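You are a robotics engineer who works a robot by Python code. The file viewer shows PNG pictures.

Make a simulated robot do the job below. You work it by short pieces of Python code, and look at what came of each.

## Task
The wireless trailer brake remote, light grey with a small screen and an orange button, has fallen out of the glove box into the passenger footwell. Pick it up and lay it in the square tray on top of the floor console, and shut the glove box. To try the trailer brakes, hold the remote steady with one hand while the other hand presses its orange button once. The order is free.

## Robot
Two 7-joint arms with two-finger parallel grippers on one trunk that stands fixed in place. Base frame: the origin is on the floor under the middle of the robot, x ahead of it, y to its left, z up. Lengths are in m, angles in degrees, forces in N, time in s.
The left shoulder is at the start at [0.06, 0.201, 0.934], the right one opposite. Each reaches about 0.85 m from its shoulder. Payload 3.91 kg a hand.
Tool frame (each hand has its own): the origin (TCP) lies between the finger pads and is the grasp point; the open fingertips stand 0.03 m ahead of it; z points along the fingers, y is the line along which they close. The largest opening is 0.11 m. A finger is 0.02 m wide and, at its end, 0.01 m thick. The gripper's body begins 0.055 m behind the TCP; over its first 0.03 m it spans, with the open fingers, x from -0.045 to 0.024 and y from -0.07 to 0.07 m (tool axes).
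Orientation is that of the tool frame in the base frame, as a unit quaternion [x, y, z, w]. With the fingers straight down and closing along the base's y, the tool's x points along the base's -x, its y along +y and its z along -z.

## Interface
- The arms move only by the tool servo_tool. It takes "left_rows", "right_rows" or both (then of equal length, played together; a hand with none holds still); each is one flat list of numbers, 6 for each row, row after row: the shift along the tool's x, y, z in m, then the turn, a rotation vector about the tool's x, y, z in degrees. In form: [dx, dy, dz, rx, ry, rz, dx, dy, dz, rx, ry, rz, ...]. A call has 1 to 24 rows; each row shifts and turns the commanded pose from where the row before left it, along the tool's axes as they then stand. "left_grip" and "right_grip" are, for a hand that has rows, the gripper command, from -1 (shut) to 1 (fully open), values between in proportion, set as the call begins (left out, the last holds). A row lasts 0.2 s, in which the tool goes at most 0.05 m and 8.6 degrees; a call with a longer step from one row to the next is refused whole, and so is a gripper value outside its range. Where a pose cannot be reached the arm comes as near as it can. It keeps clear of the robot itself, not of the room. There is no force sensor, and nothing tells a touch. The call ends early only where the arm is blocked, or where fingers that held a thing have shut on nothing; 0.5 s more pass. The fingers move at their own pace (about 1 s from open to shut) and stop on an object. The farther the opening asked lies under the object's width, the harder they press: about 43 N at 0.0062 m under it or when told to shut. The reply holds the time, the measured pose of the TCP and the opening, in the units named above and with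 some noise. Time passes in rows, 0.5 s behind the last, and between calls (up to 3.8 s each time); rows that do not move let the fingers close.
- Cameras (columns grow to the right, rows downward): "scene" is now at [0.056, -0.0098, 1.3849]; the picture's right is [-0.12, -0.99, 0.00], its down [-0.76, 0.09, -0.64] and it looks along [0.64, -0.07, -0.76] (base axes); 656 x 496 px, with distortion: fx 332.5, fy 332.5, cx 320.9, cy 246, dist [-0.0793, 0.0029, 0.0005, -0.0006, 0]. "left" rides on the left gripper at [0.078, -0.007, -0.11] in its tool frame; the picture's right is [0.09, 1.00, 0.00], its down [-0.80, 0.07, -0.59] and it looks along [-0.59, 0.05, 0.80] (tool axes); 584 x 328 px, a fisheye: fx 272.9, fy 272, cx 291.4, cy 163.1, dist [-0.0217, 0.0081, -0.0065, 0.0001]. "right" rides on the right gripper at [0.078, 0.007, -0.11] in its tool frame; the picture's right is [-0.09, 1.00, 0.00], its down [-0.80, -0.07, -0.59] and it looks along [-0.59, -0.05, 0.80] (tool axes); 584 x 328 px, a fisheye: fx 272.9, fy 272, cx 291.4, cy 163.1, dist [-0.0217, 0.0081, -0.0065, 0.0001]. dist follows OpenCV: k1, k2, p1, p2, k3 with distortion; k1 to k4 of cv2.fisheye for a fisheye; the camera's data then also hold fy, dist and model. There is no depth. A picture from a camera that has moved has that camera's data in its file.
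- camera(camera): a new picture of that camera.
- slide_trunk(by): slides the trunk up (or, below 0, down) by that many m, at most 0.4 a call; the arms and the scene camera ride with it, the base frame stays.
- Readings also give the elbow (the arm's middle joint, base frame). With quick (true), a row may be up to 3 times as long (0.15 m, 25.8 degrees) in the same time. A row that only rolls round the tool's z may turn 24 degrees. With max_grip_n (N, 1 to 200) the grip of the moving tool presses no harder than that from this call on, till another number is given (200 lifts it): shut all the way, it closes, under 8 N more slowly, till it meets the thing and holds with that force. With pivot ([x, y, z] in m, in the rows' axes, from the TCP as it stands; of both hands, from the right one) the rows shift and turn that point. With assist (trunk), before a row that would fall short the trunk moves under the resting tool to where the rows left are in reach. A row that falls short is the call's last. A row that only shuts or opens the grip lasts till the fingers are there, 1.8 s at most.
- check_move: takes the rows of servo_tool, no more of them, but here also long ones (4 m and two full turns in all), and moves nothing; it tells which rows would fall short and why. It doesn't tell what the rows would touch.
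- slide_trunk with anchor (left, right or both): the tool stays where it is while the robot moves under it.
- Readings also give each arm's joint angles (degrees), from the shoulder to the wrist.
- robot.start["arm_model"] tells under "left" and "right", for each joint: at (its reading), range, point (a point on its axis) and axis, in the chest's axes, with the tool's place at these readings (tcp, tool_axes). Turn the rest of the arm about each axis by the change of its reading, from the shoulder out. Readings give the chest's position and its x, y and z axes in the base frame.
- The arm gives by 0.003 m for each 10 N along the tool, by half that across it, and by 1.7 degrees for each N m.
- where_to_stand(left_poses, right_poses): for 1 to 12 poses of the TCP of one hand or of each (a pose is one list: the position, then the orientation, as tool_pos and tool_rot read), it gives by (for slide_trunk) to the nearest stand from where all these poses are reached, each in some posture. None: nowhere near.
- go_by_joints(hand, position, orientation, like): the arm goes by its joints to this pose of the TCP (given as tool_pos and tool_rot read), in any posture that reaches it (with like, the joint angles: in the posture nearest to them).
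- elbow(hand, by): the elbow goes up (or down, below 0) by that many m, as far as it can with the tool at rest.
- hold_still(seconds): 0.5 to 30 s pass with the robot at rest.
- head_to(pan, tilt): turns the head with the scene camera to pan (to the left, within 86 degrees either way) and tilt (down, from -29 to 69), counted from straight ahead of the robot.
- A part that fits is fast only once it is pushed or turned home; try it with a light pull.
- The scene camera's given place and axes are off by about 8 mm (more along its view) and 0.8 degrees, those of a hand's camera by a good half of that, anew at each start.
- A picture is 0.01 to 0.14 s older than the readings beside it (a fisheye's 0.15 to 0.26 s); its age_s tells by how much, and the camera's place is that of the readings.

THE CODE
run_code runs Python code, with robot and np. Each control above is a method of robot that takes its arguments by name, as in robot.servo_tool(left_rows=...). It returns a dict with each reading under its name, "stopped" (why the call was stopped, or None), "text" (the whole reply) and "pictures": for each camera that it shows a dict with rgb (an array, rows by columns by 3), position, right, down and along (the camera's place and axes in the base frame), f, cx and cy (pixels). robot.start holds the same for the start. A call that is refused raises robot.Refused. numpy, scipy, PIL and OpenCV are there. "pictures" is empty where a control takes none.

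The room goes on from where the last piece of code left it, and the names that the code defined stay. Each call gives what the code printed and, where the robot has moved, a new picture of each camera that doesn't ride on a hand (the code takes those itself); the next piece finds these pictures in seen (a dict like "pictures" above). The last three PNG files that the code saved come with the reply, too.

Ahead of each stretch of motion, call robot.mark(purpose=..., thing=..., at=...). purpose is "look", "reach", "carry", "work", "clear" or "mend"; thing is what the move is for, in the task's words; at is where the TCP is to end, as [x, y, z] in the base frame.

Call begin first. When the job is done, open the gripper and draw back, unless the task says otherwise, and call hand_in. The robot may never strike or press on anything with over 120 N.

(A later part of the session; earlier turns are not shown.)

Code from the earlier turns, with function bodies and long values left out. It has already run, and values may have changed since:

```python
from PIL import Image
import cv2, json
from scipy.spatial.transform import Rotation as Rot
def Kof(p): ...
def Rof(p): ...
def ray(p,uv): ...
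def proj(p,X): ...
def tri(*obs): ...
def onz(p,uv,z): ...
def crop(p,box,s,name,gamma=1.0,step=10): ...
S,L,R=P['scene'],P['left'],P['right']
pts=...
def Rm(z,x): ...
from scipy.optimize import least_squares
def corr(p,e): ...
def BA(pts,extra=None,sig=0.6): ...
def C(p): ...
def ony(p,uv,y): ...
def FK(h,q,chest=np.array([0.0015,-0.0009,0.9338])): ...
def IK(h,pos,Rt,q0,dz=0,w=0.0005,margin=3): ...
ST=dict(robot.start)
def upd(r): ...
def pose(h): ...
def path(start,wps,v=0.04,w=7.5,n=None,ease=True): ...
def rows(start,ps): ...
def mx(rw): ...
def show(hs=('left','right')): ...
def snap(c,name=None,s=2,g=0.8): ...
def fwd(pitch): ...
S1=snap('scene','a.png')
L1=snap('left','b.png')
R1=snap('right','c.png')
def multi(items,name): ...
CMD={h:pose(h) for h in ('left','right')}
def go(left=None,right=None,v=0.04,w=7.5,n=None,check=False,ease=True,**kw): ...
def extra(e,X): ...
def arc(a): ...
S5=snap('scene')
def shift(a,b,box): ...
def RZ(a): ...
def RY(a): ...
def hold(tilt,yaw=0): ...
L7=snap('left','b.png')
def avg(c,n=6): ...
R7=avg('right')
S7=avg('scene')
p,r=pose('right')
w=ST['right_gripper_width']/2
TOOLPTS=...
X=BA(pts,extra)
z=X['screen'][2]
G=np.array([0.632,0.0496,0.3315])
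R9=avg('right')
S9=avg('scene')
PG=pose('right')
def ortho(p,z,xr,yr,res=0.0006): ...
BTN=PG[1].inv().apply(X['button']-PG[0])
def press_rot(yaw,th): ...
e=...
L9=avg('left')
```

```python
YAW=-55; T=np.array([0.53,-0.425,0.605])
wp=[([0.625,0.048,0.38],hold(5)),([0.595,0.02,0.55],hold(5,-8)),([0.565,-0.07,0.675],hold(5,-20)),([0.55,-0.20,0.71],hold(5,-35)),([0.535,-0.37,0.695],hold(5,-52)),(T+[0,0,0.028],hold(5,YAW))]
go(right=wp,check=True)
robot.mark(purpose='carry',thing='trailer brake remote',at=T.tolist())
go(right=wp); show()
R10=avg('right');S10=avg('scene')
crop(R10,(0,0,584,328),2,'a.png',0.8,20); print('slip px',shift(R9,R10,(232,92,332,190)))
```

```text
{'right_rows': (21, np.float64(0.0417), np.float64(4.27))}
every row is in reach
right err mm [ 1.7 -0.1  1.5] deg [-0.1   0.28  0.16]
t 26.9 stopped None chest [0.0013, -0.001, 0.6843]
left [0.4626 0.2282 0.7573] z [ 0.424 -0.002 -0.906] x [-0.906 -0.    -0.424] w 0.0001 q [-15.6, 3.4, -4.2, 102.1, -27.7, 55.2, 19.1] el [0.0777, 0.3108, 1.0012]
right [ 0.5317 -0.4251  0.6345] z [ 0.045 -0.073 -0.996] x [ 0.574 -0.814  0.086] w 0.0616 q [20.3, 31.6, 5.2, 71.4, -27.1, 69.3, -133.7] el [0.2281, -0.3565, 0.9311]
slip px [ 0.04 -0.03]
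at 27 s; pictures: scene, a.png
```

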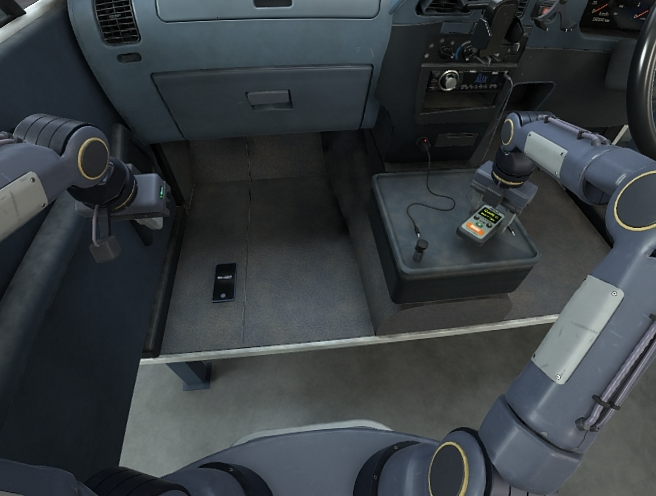

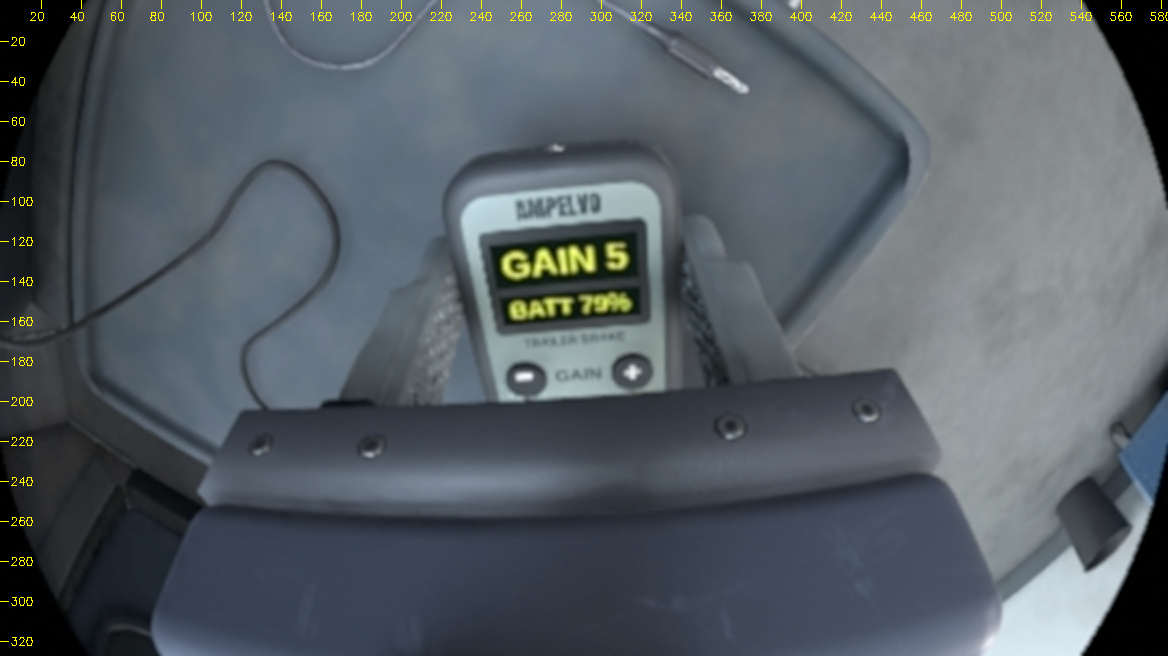

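```python
P10=pose('right')
print(proj(C(R10),X['plug2']))
print(tri(*[(C(p),uv) for p,uv in pts['plug2']+[(R10,(364,39.3))]]))
from scipy.ndimage import gaussian_filter
def og(p,z,xr,yr,res=0.0007):
    xs=np.arange(xr[1],xr[0],-res); ys=np.arange(yr[1],yr[0],-res)
    YY,XX=np.meshgrid(ys,xs); uv=proj(C(p),np.stack([XX.ravel(),YY.ravel(),np.full(XX.size,z)],1)).reshape(*XX.shape,2).astype(np.float32)
    a=cv2.remap(p['rgb'].astype(np.float32).mean(2),uv[...,0],uv[...,1],cv2.INTER_CUBIC); a=gaussian_filter(a,2)-gaussian_filter(a,10); return (a-a.mean())/a.std()
def sweep(a,b,zs,xr,yr):
    c=[np.mean(og(a,z,xr,yr)*og(b,z,xr,yr)) for z in zs]; i=np.argmax(c); return round(zs[i],4),round(c[i],2)
for b in (S9,R,L,S): print('cable',sweep(R10,b,np.arange(.555,.59,.0005),(0.59,0.68),(-0.42,-0.32)))
print('floor',sweep(R7,R9,np.arange(.28,.315,.0005),(0.60,0.68),(0.11,0.175)),sweep(R7,R9,np.arange(.28,.315,.0005),(0.60,0.69),(-0.1,-0.01)))
print('btn pred',proj(C(S10),P10[0]+P10[1].apply(BTN)))
print('minus/plus pred',proj(C(R9),X['minus']),proj(C(R9),X['plus']),proj(C(R9),X['phonetext']))
crop(S10,(440,160,550,270),8,'a.png',0.7)
```

```text
[[361.90705732  32.89202681]]
(array([ 0.5134, -0.4986,  0.5776]), [0.0021, 0.0016, 0.0009, 0.0013, 0.001, 0.0014])
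cable (np.float64(0.575), np.float32(0.79))
cable (np.float64(0.576), np.float32(0.79))
cable (np.float64(0.574), np.float32(0.82))
cable (np.float64(0.5745), np.float32(0.75))
floor (np.float64(0.2985), np.float32(0.73)) (np.float64(0.3025), np.float32(0.53))
btn pred [[473.14641885 228.50741479]]
minus/plus pred [[262.46212711 185.93455007]] [[314.86494931 182.57420671]] [[ 64.55117076 135.80875298]]
at 27 s; pictures: a.png
```

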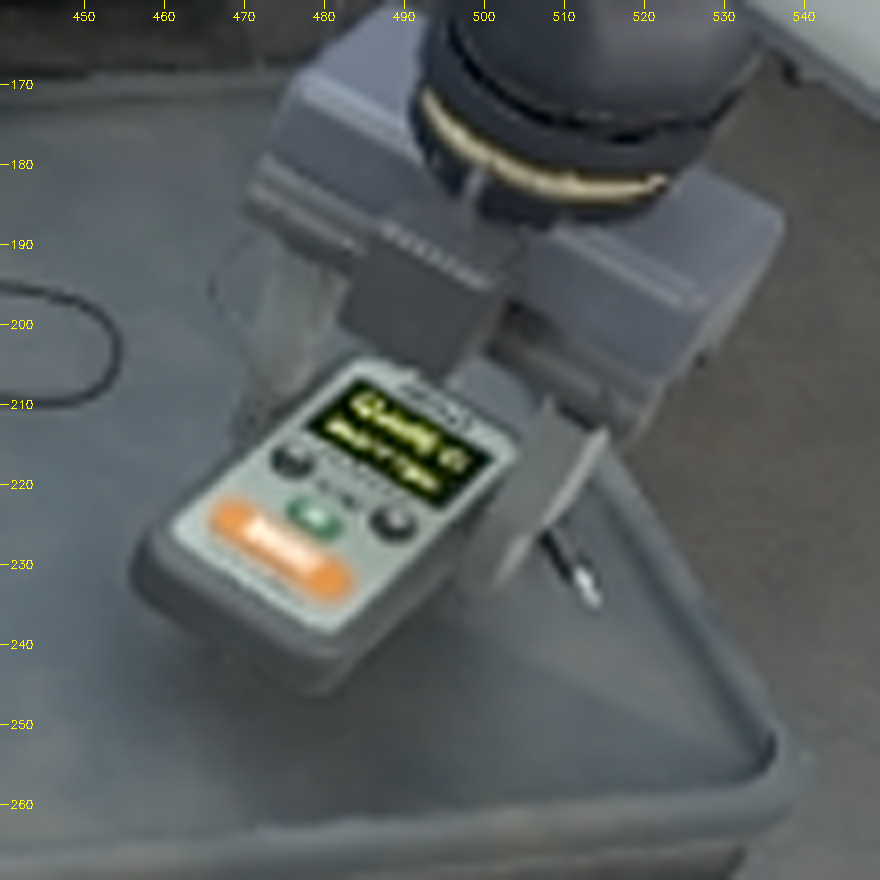

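```python
CMD['right']=pose('right'); T=np.array([0.531,-0.425,0.6055])
robot.mark(purpose='carry',thing='trailer brake remote',at=T.tolist())
go(right=[(T,hold(5,YAW))],n=4); show(['right'])
R11=avg('right');S11=avg('scene'); print('slip px',shift(R9,R11,(232,92,332,190)))
PH=pose('right'); b=PH[0]+PH[1].apply(BTN); print('button',b)
CMD['left']=pose('left')
for th in (42,46,50):
    Rp=press_rot(YAW,th); Tp=b-Rp.apply([0.01,0,0.03]); zp=Rp.apply([0,0,1])
    pre=Tp-0.02*zp+[0,0,0.015]
    wpL=[([0.47,-0.05,0.77],press_rot(-35,38)),(pre-0.12*zp+[0,0,0.01],Rp),(pre,Rp),(Tp+[0,0,0.008],Rp),(Tp-[0,0,0.006],Rp)]
    print(th,Tp.round(4),[w[0] for w in wpL]); go(left=wpL,check=True)
crop(R11,(0,0,584,328),2,'a.png',0.8,20);crop(S11,(440,160,550,270),8,'b.png',0.7)
```

```text
right err mm [-1.  -0.6  0.6] deg [ 0.19 -0.39  0.2 ]
t 28.0 stopped None chest [0.0012, -0.0009, 0.6844]
right [ 0.53   -0.4256  0.6061] z [ 0.057 -0.068 -0.996] x [ 0.574 -0.814  0.088] w 0.0616 q [21.5, 33.1, 5.0, 74.2, -27.2, 64.5, -133.2] el [0.2318, -0.3643, 0.9266]
slip px [ 0.03 -0.02]
button [ 0.49453865 -0.37759205  0.5938448 ]
42 [ 0.4873 -0.3672  0.6228] [[0.47, -0.05, 0.77], array([ 0.43355557, -0.29049919,  0.75187072]), array([ 0.47961128, -0.35627355,  0.65269334]), array([ 0.48728723, -0.36723595,  0.63083045]), array([ 0.48728723, -0.36723595,  0.61683045])]
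{'left_rows': (19, np.float64(0.0451), np.float64(5.12))}
every row is in reach
46 [ 0.4861 -0.3656  0.6219] [[0.47, -0.05, 0.77], array([ 0.42838167, -0.28311009,  0.74413012]), array([ 0.47789323, -0.35381993,  0.65077111]), array([ 0.48614516, -0.3656049 ,  0.62987794]), array([ 0.48614516, -0.3656049 ,  0.61587794])]
{'left_rows': (19, np.float64(0.0437), np.float64(5.07))}
every row is in reach
50 [ 0.485  -0.364   0.6208] [[0.47, -0.05, 0.77], array([ 0.42353007, -0.27618129,  0.73577913]), array([ 0.47625628, -0.35148212,  0.64864462]), array([ 0.48504398, -0.36403226,  0.62878887]), array([ 0.48504398, -0.36403226,  0.61478887])]
{'left_rows': (18, np.float64(0.0451), np.float64(5.32))}
every row is in reach
at 28 s; pictures: scene, a.png, b.png
```

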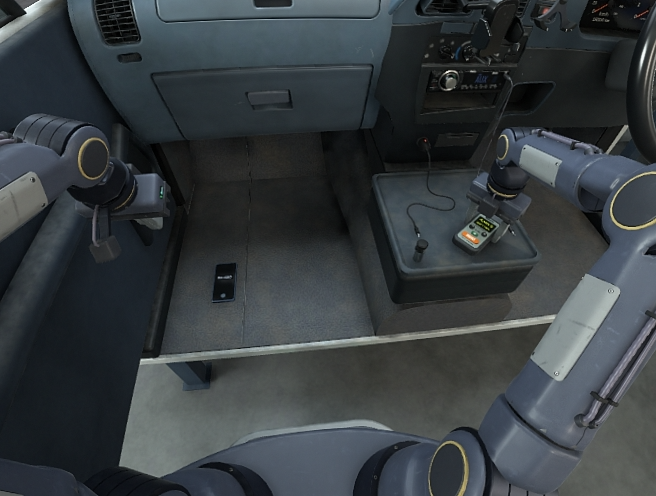

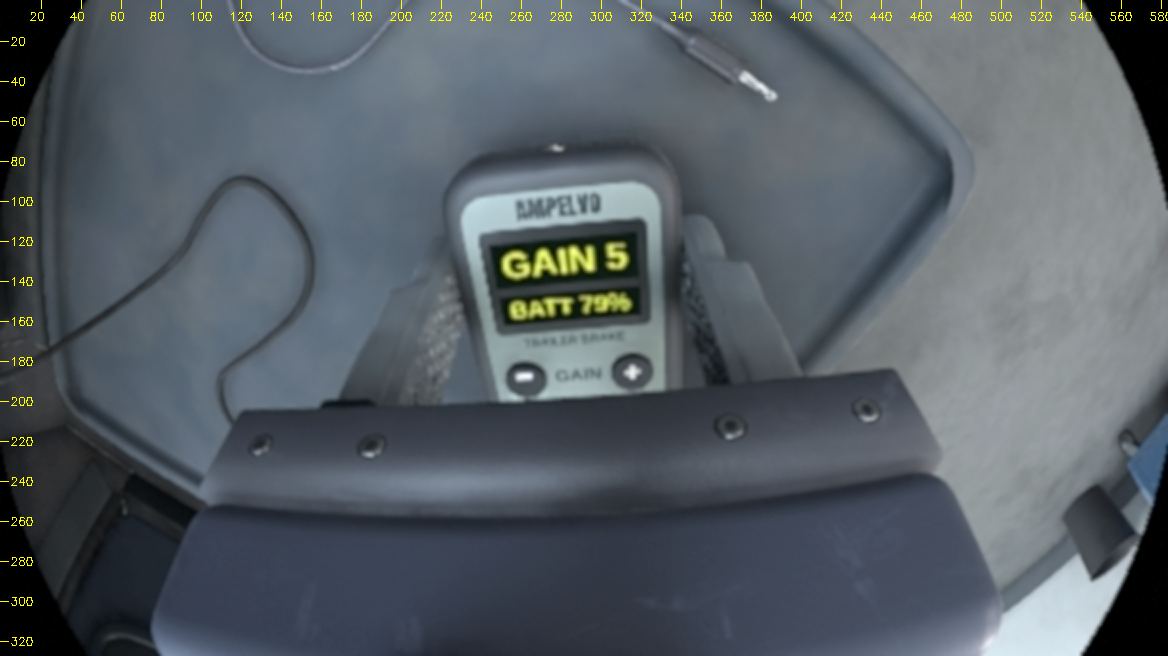

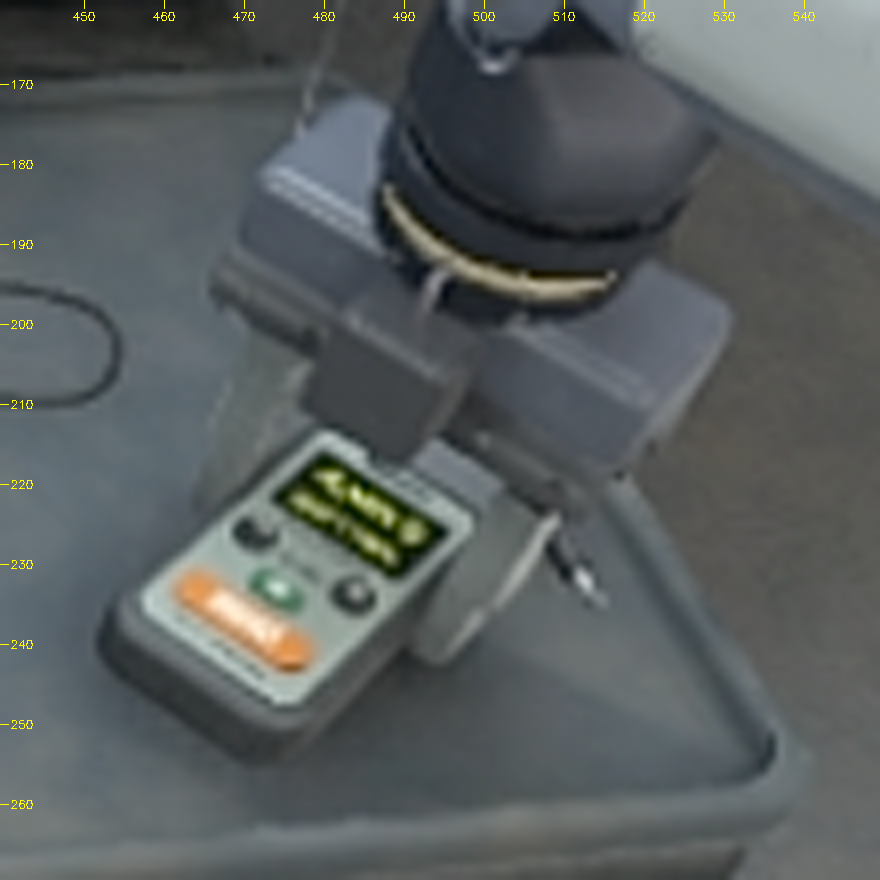

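```python
Rp=press_rot(YAW,45); EDGE=np.array([0.01,0,0.03]); Tp=b-Rp.apply(EDGE); zp=Rp.apply([0,0,1])
pre=Tp-0.012*zp+[0,0,0.012]
wpL=[([0.45,-0.05,0.77],press_rot(-35,38)),(pre-0.11*zp+[0,0,0.005],Rp),(pre-0.03*zp,Rp),(pre,Rp)]
robot.mark(purpose='reach',thing='orange button',at=pre.round(4).tolist())
go(left=wpL); show()
L12=avg('left');R12=avg('right');S12=avg('scene'); PL12=pose('left')
crop(L12,(180,20,420,200),5,'a.png',0.8,20);crop(R12,(0,0,584,328),2,'b.png',0.8,20);crop(S12,(400,130,560,290),6,'c.png',0.7)
print('pred button in left',proj(C(L12),b))
```

```text
left err mm [ 1.5  2.1 -1.1] deg [ 0.16 -0.07  0.43]
t 32.7 stopped None chest [0.0015, -0.001, 0.6842]
left [ 0.4831 -0.357   0.6415] z [ 0.411 -0.574 -0.708] x [-0.409  0.578 -0.706] w 0.0001 q [-47.1, 67.5, 12.5, 59.5, -40.3, 28.5, 21.2] el [0.2717, 0.028, 0.8843]
right [ 0.5298 -0.4257  0.606 ] z [ 0.053 -0.07  -0.996] x [ 0.574 -0.814  0.088] w 0.0616 q [21.3, 33.0, 4.9, 74.2, -27.3, 64.7, -133.0] el [0.2322, -0.3614, 0.9276]
pred button in left [[297.68521051  89.98456373]]
at 33 s; pictures: scene, a.png, b.png, c.png
```

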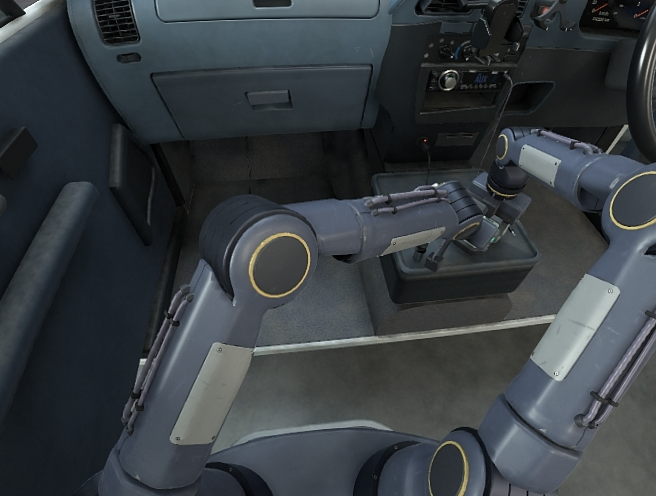

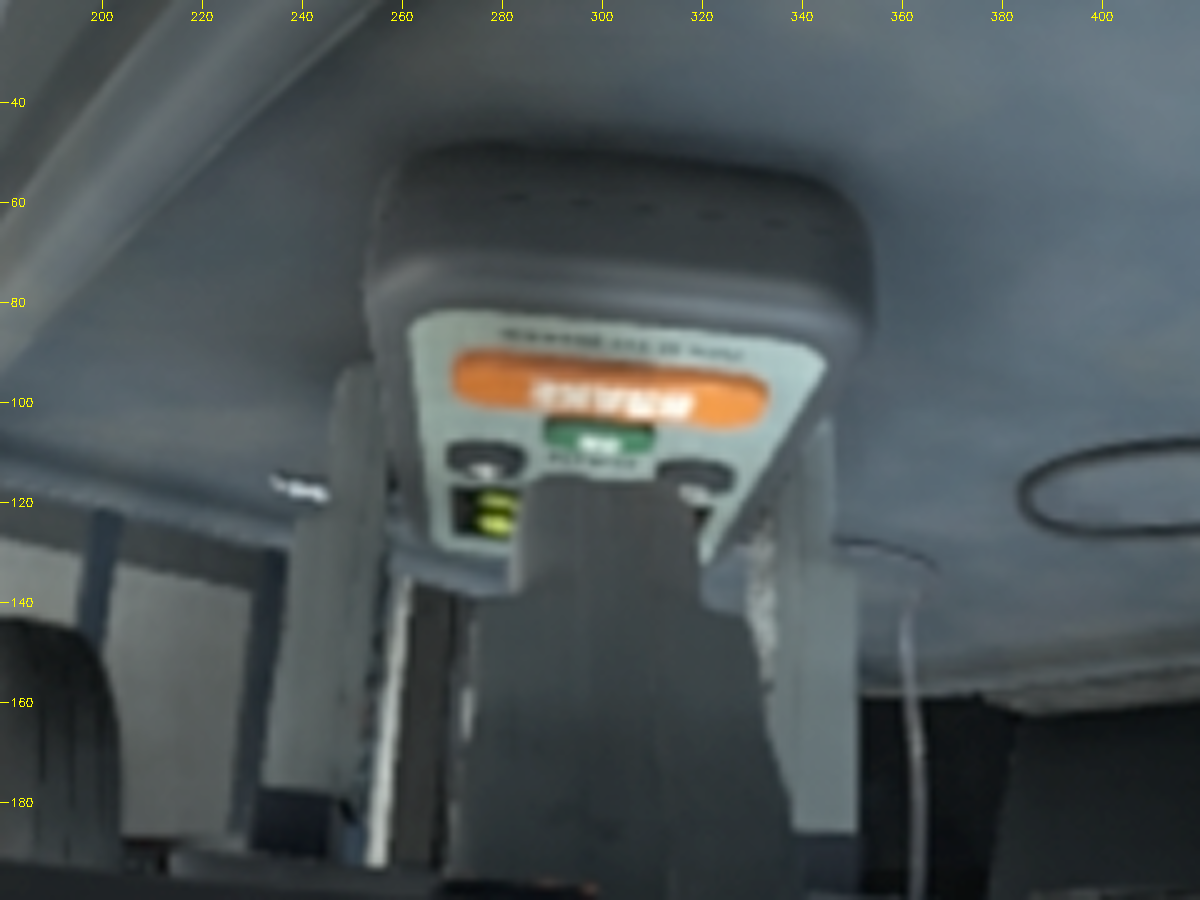

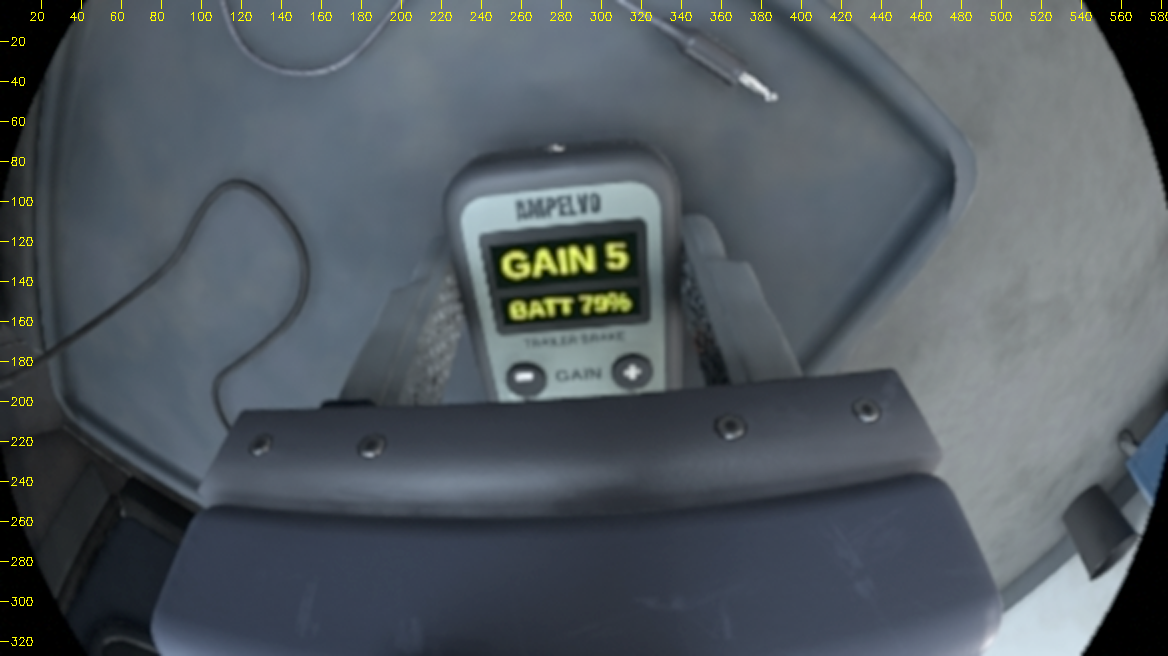

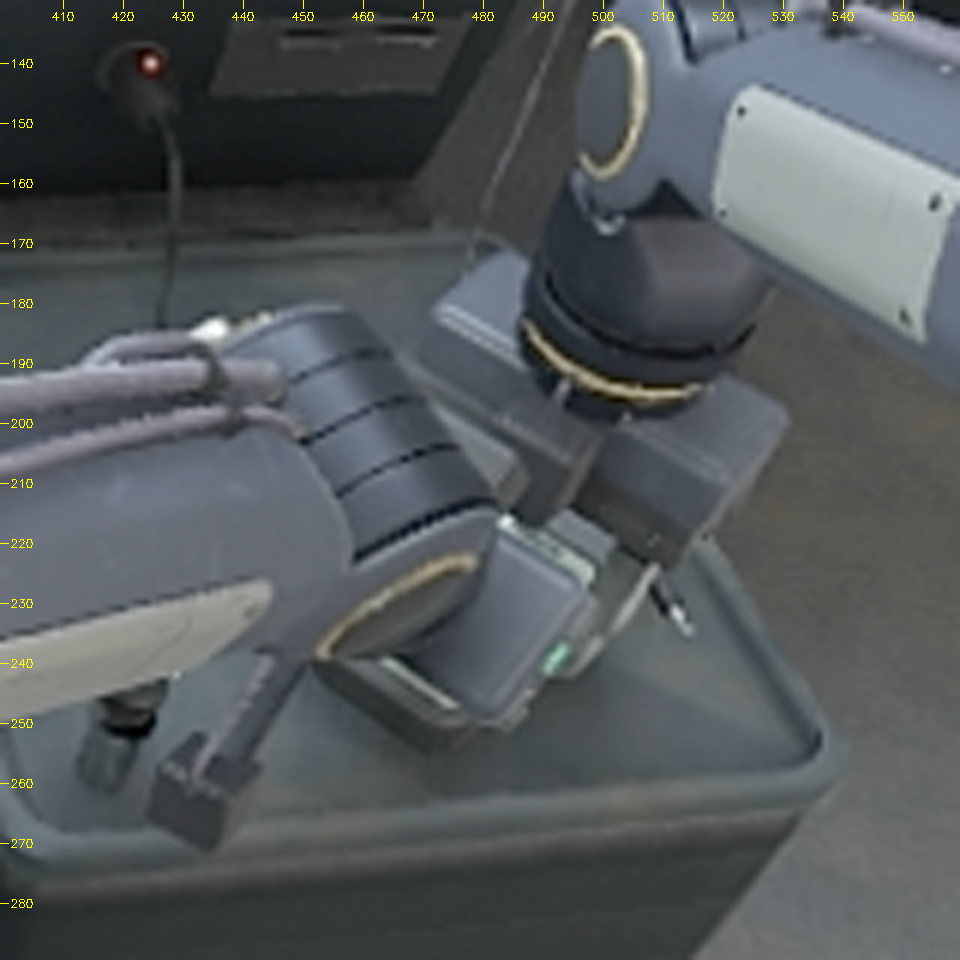

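```python
multi([(L12,(250,70,360,135),12,0.9)],'a.png')
zt=X['button'][2]
M={'bL':onz(C(R7),(263.5,141.8),zt),'bR':onz(C(R7),(308.9,138.6),zt),'b':X['button'],'g':X['green'],'m':X['minus'],'p':X['plus']}
print(M)
obs={'bL':(333.6,101.5),'bR':(270,96.3),'b':(301.8,99),'g':(299.6,107.7),'m':(318.5,117.2),'p':(276.5,113.3)}
PH=pose('right'); toW=lambda x:PH[0]+PH[1].apply(PG[1].inv().apply(x-PG[0]))
Wm={k:toW(v) for k,v in M.items()}
U=RZ(YAW)
for nm,cam in (('corr',C(L12)),('raw',L12)):
    s=least_squares(lambda d:np.concatenate([proj(cam,Wm[k]+d)[0]-obs[k] for k in obs]),np.zeros(3),x_scale=.01)
    print(nm,'shift (fwd,left,up) mm',(U.inv().apply(s.x)*1000).round(1),s.fun.round(1))
    e=PL12[0]+PL12[1].apply(EDGE)
    print('  edge px',proj(cam,e),'button-edge',(U.inv().apply(Wm['b']+s.x-e)*1000).round(1))
print(tri((C(S11),(469.9,237.1)),(C(L12),obs['b'])),Wm['b'])
print('plug2',proj(C(L12),X['plug2']),proj(L12,X['plug2']))
for a in [(-0.01,-0.0308-.005,0.03),(-0.01,0.0308+.005,0.03)]: print('holder tip',proj(C(L12),PH[0]+PH[1].apply(a)))
p0=np.array(robot.start['left_tool_pos']);r0=Rot.from_quat(robot.start['left_tool_rot'])
for a in [(0.01,-0.055,0.03),(-0.01,-0.055,0.03),(0.01,0.055,0.03),(-0.01,0.055,0.03)]: print('own open tip',proj(C(L12),PL12[0]+PL12[1].apply(a)))
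multi([(L,(170,95,230,160),9,0.8),(L,(370,110,430,175),9,0.8)],'b.png')
crop(L12,(0,0,584,328),2,'c.png',0.8,20)
```

```text
{'bL': array([0.5739, 0.07  , 0.3199]), 'bR': array([0.5735, 0.0293, 0.3199]), 'b': array([0.5737, 0.0496, 0.3199]), 'g': array([0.5903, 0.0496, 0.3193]), 'm': array([0.6049, 0.0652, 0.3182]), 'p': array([0.6049, 0.0339, 0.3185])}
corr shift (fwd,left,up) mm [-1.6  3.2  7.2] [ 0.3  1.4 -0.6  0.5  0.1  0.6 -0.1  0.2  0.3 -1.8 -0.1 -1.2]
  edge px [[301.66975849 113.70994038]] button-edge [  7.7   0.3 -12.2]
raw shift (fwd,left,up) mm [3.2 6.7 5.9] [ 0.3  1.3 -0.6  0.7  0.2  0.6 -0.1  0.2  0.3 -2.  -0.1 -1.2]
  edge px [[296.39268478 112.89160316]] button-edge [ 12.5   3.8 -13.6]
(array([ 0.494 , -0.3755,  0.6001]), [0.0022, 0.0022]) [ 0.49430388 -0.37771722  0.59374688]
plug2 [[238.06183018 113.44666201]] [[233.63761184 112.87663275]]
holder tip [[336.85586113  99.67025422]]
holder tip [[252.67461726  92.29804213]]
own open tip [[209.38812465 107.75419634]]
own open tip [[211.34002448 136.35462869]]
own open tip [[389.51947146 123.19949825]]
own open tip [[381.48344747 149.8519085 ]]
at 33 s; pictures: a.png, b.png, c.png
```

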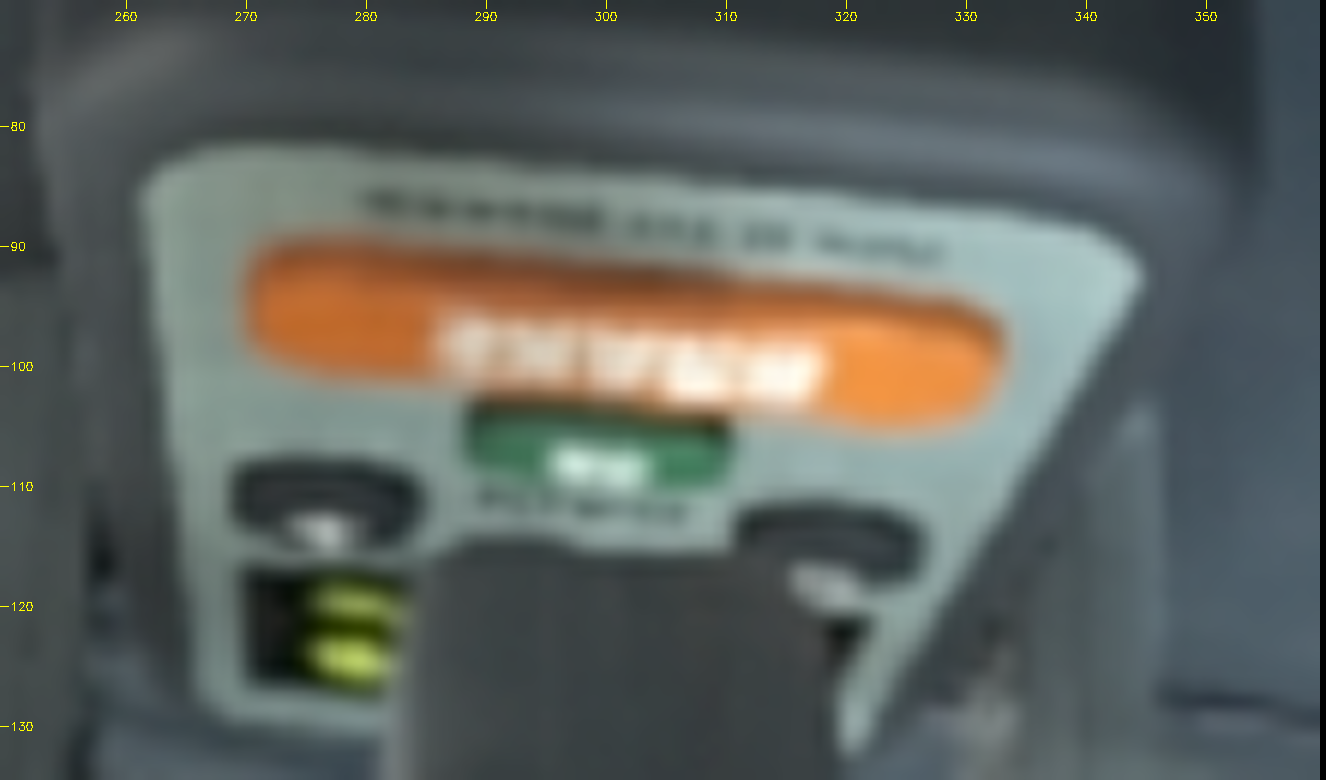

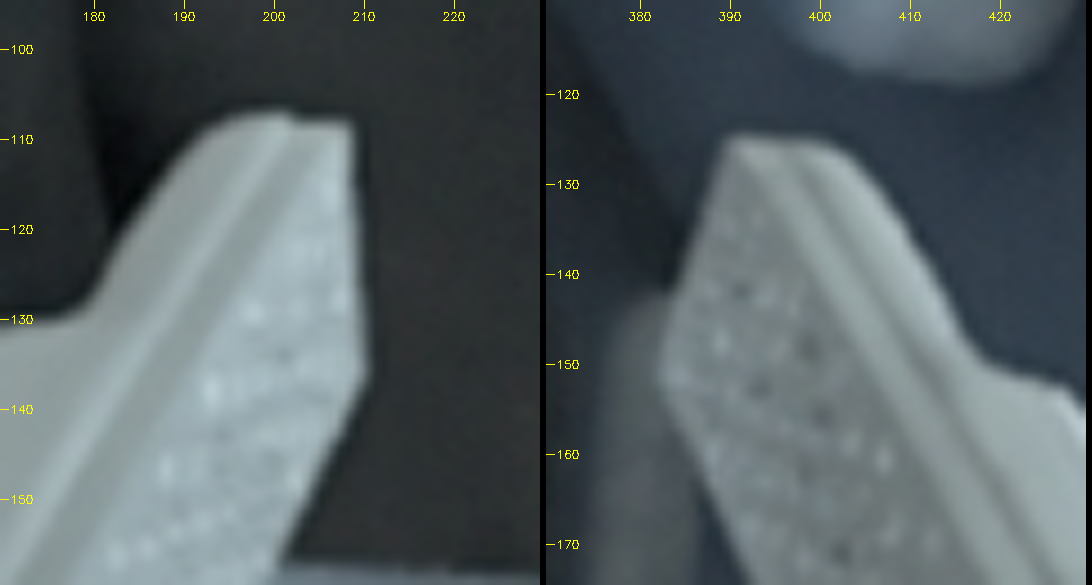

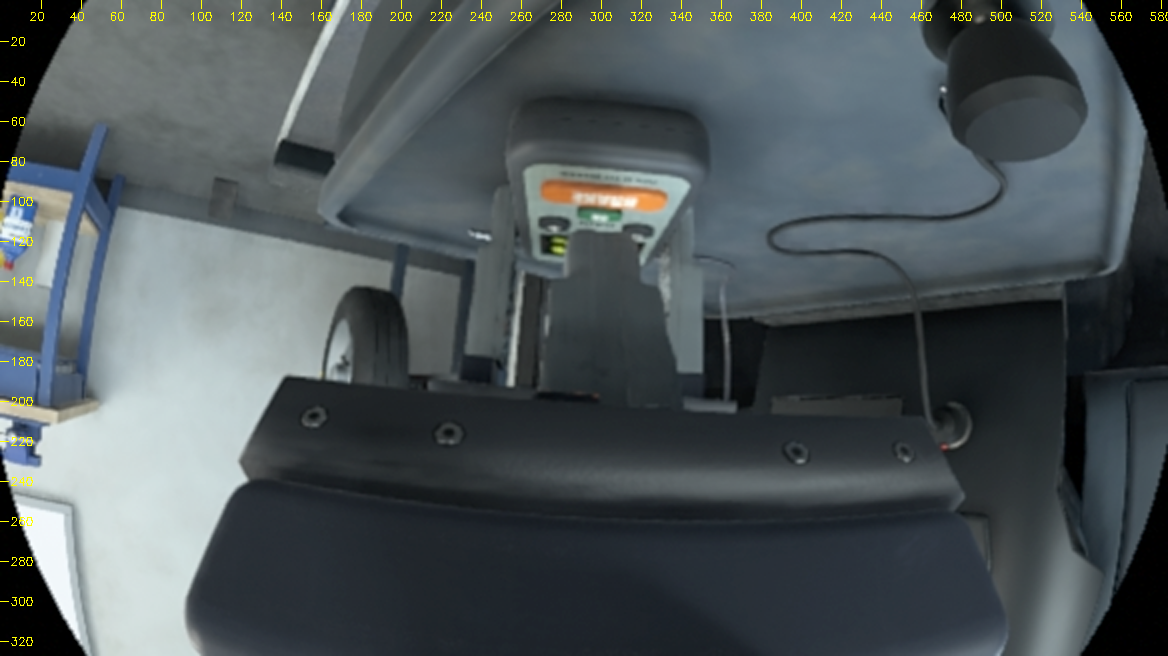

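```python
CMD['left']=pose('left'); p0,r0=CMD['left']
above=p0+U.apply([0.008,0.0003,-0.006]); down=p0+U.apply([0.008,0.0003,-0.019])
robot.mark(purpose='work',thing='orange button',at=down.round(4).tolist())
go(left=[(above,r0),(down,r0)],v=0.005); show()
L13=snap('left');R13=snap('right')
def scr(p): return p['rgb'][112:165,243:322].astype(float)
dd=np.abs(scr(R13)-scr(R12)).mean(); print('screen change',dd,np.abs(scr(R11)-scr(R12)).mean())
multi([(L12,(240,35,365,145),5,0.8),(L13,(240,35,365,145),5,0.8)],'a.png');multi([(R12,(210,60,360,210),4,0.8),(R13,(210,60,360,210),4,0.8)],'b.png')
```

```text
left err mm [ 0.8 -2.8  3.9] deg [-0.21 -0.18 -0.05]
t 34.1 stopped None chest [0.0014, -0.0008, 0.6844]
left [ 0.4887 -0.3662  0.6264] z [ 0.413 -0.577 -0.705] x [-0.406  0.576 -0.709] w 0.0001 q [-47.1, 70.3, 12.2, 57.2, -40.4, 27.7, 20.9] el [0.2772, 0.0251, 0.8716]
right [ 0.5299 -0.4257  0.6059] z [ 0.048 -0.072 -0.996] x [ 0.572 -0.816  0.087] w 0.0616 q [21.3, 33.1, 4.8, 74.1, -27.4, 64.7, -133.0] el [0.2322, -0.3614, 0.9276]
screen change 11.973250537377597 5.059071729957806
at 34 s; pictures: scene, a.png, b.png
```

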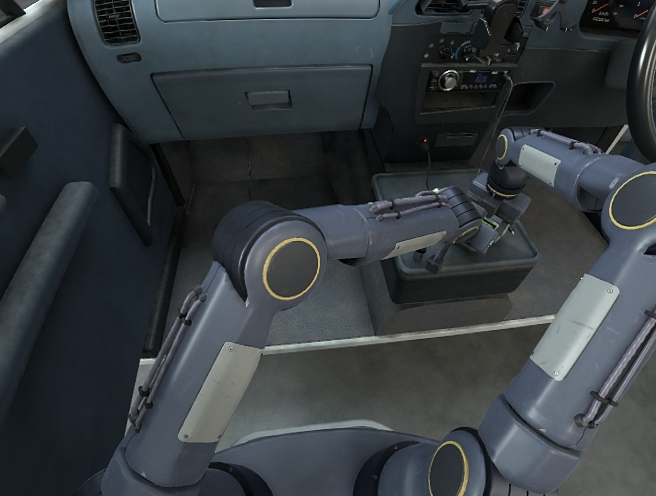

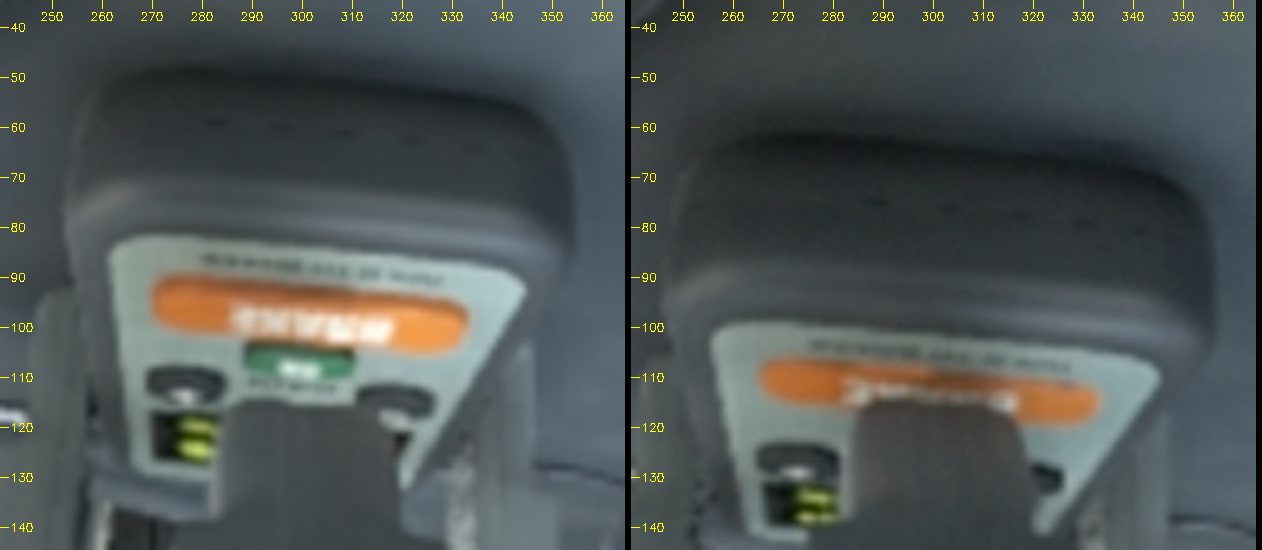

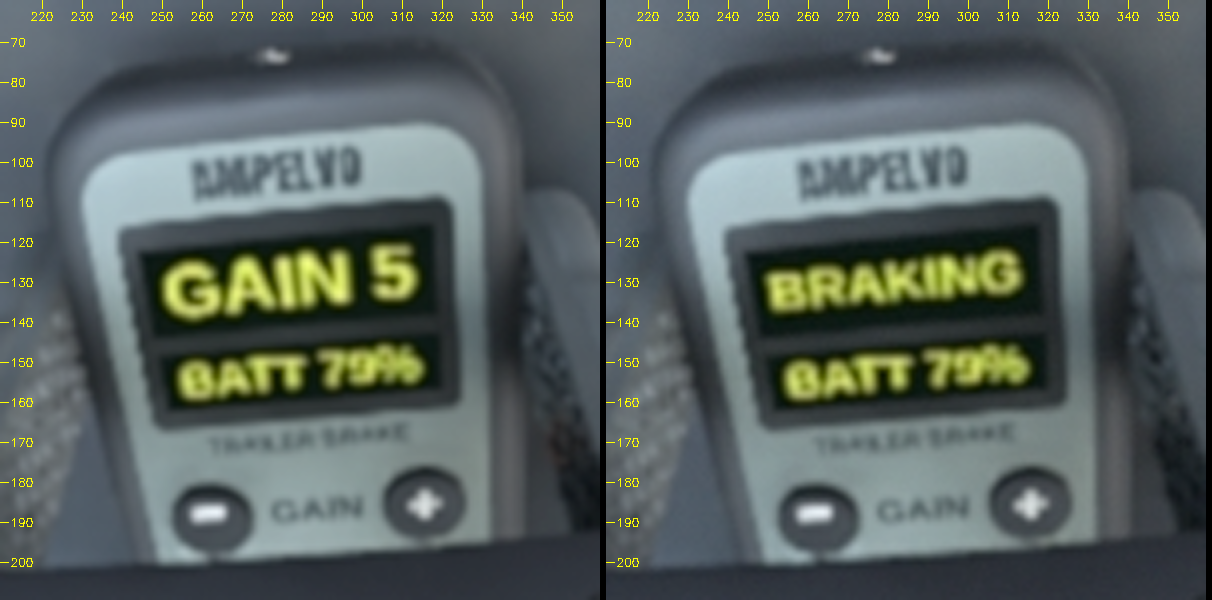

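```python
CMD['left']=pose('left'); p1,r1=CMD['left']
endL=np.array([0.42,-0.15,0.78])
robot.mark(purpose='clear',thing='orange button',at=endL.tolist())
go(left=[(p1+U.apply([-0.006,0,0.02]),r1),(p1+U.apply([-0.07,0,0.10]),r1),(endL,press_rot(-45,40))])
R14=snap('right')
CMD['right']=pose('right'); p2,r2=CMD['right']; endR=p2+[-0.03,0.01,0.15]
robot.mark(purpose='clear',thing='trailer brake remote',at=endR.round(3).tolist())
upd(robot.servo_tool(right_rows=[0]*6,right_grip=0.6)); show(['right'])
if ST['right_gripper_width']>0.075:
    go(right=[(p2+[0,0,0.045],r2),(endR,r2)],v=0.033,right_grip=1)
show()
R15=avg('right');S15=avg('scene');L15=snap('left')
multi([(R14,(210,60,360,210),3,0.8,20),(R15,(120,0,460,210),3,0.8,20)],'a.png');crop(S15,(130,30,570,330),3,'b.png',0.7,20);crop(L15,(0,0,584,328),2,'c.png',0.8,20)
print('lid shift',shift(S5,S15,(255,84,300,116))-shift(S5,S15,(90,5,145,65)))
```

```text
left err mm [ 1.1  2.6 -2. ] deg [ 0.02  0.22 -0.22]
t 37.4 stopped None chest [0.0014, -0.0006, 0.6839]
right [ 0.5304 -0.4252  0.6057] z [ 0.047 -0.07  -0.996] x [ 0.574 -0.814  0.084] w 0.0881 q [21.3, 33.3, 4.9, 73.9, -27.3, 65.0, -133.1] el [0.235, -0.36, 0.9258]
right err mm [-1.8  0.3 -1.7] deg [ 0.1  -0.31  0.01]
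t 39.1 stopped None chest [0.0014, -0.0007, 0.6839]
left [ 0.4212 -0.1479  0.7781] z [ 0.446 -0.458 -0.769] x [-0.541  0.546 -0.639] w 0.0001 q [-39.6, 27.0, 15.2, 92.9, -34.1, 40.5, 23.8] el [0.1734, 0.2112, 0.9976]
right [ 0.498  -0.4155  0.7542] z [ 0.057 -0.068 -0.996] x [ 0.574 -0.814  0.088] w 0.1096 q [16.8, 21.6, 7.1, 66.1, -25.6, 84.7, -135.6] el [0.179, -0.3438, 0.9641]
lid shift [ 0.53999996 -0.13000001]
at 39 s; pictures: scene, a.png, b.png, c.png
```

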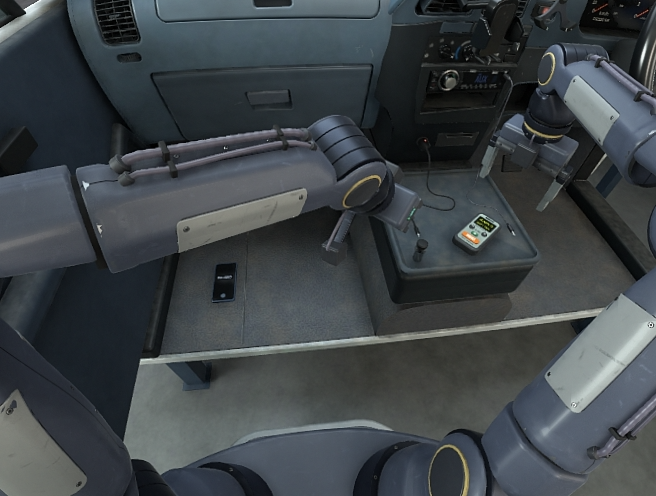

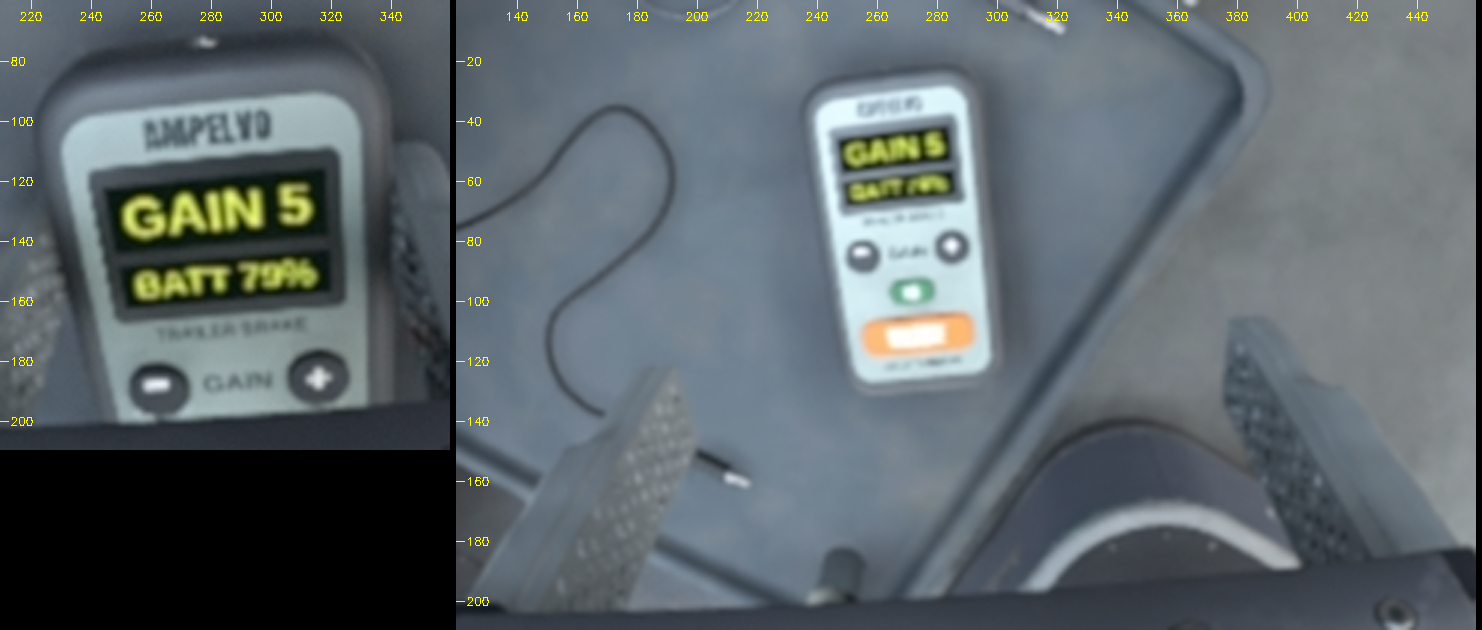

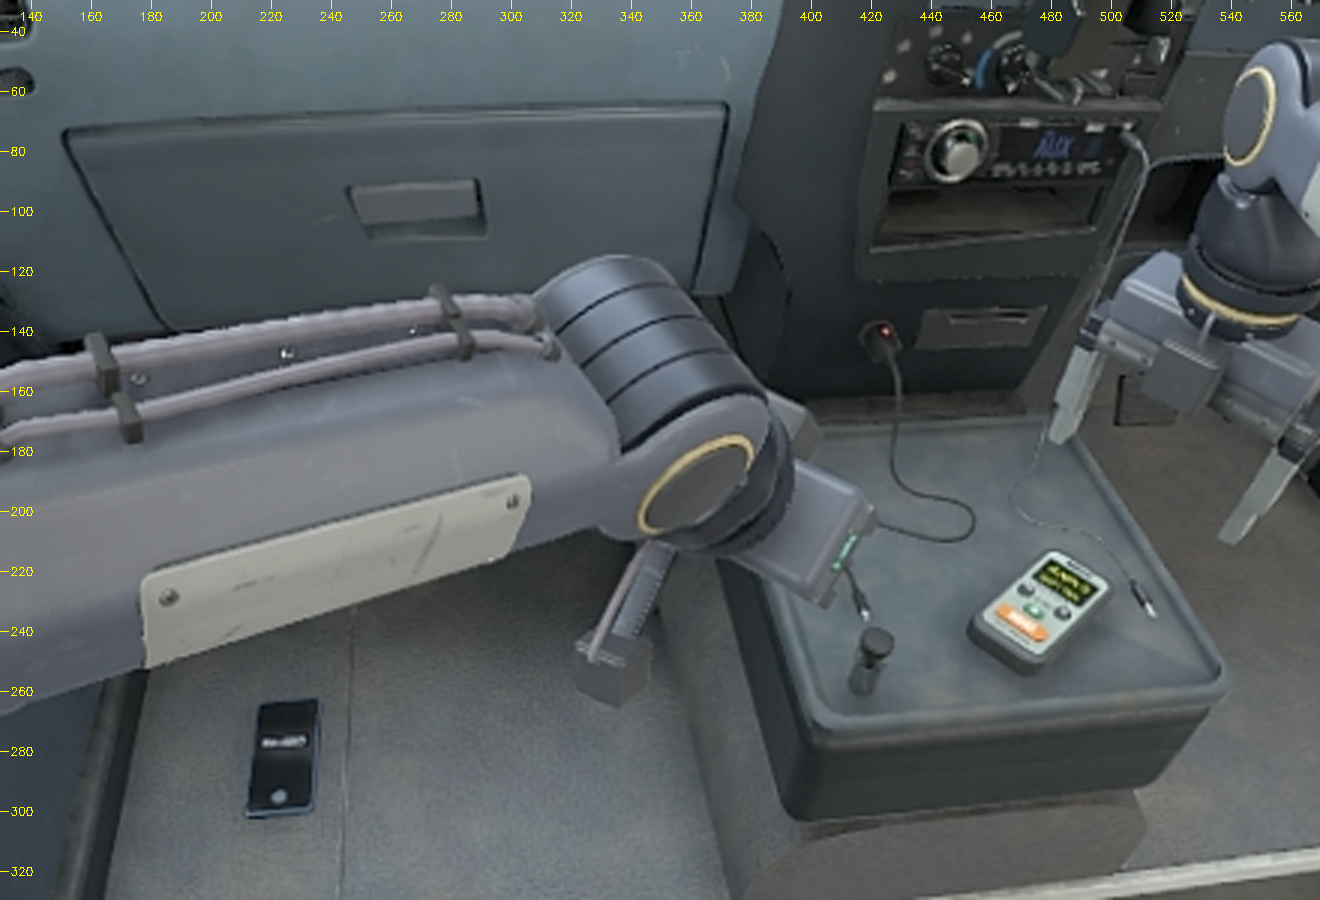

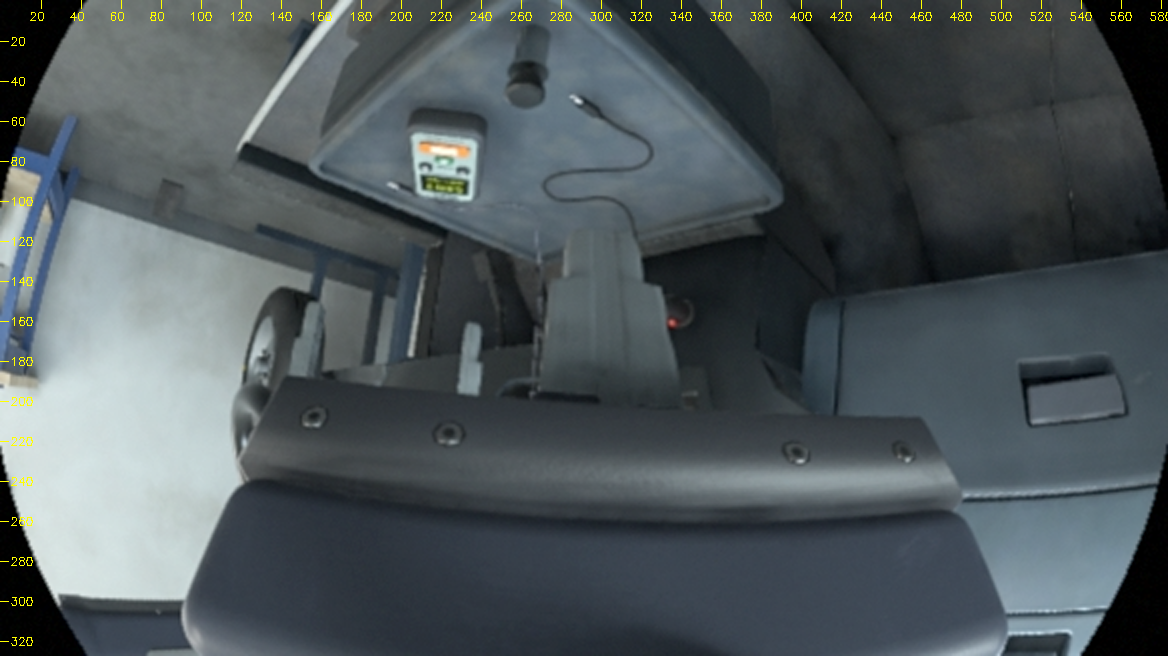

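```python
robot.mark(purpose='clear',thing='orange button',at=list(ST['left_tool_pos']))
upd(robot.servo_tool(left_rows=[0]*6,left_grip=1)); show()
```

```text
t 40.4 stopped None chest [0.0014, -0.0007, 0.6839]
left [ 0.4214 -0.1474  0.7785] z [ 0.444 -0.452 -0.773] x [-0.545  0.548 -0.634] w 0.1101 q [-39.5, 27.1, 15.3, 92.6, -33.8, 41.0, 23.5] el [0.1752, 0.2133, 0.997]
right [ 0.4978 -0.416   0.7537] z [ 0.056 -0.07  -0.996] x [ 0.574 -0.814  0.089] w 0.1096 q [16.9, 21.6, 7.0, 66.1, -25.6, 84.7, -135.6] el [0.179, -0.3438, 0.9641]
at 40 s; pictures: scene
```

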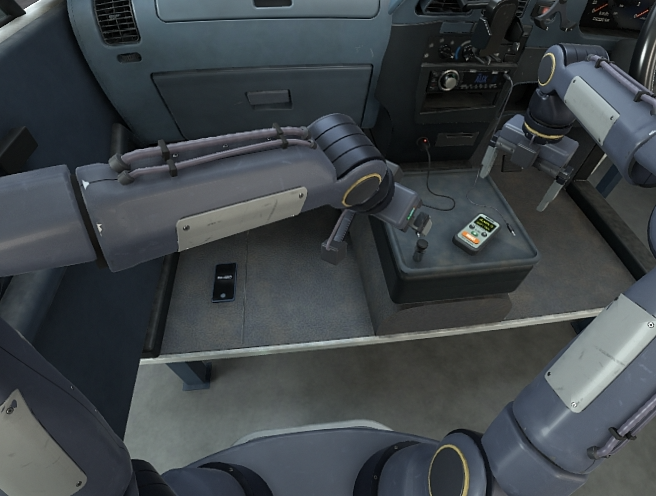

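Request:
hand_in()

```text
Handed in.
```

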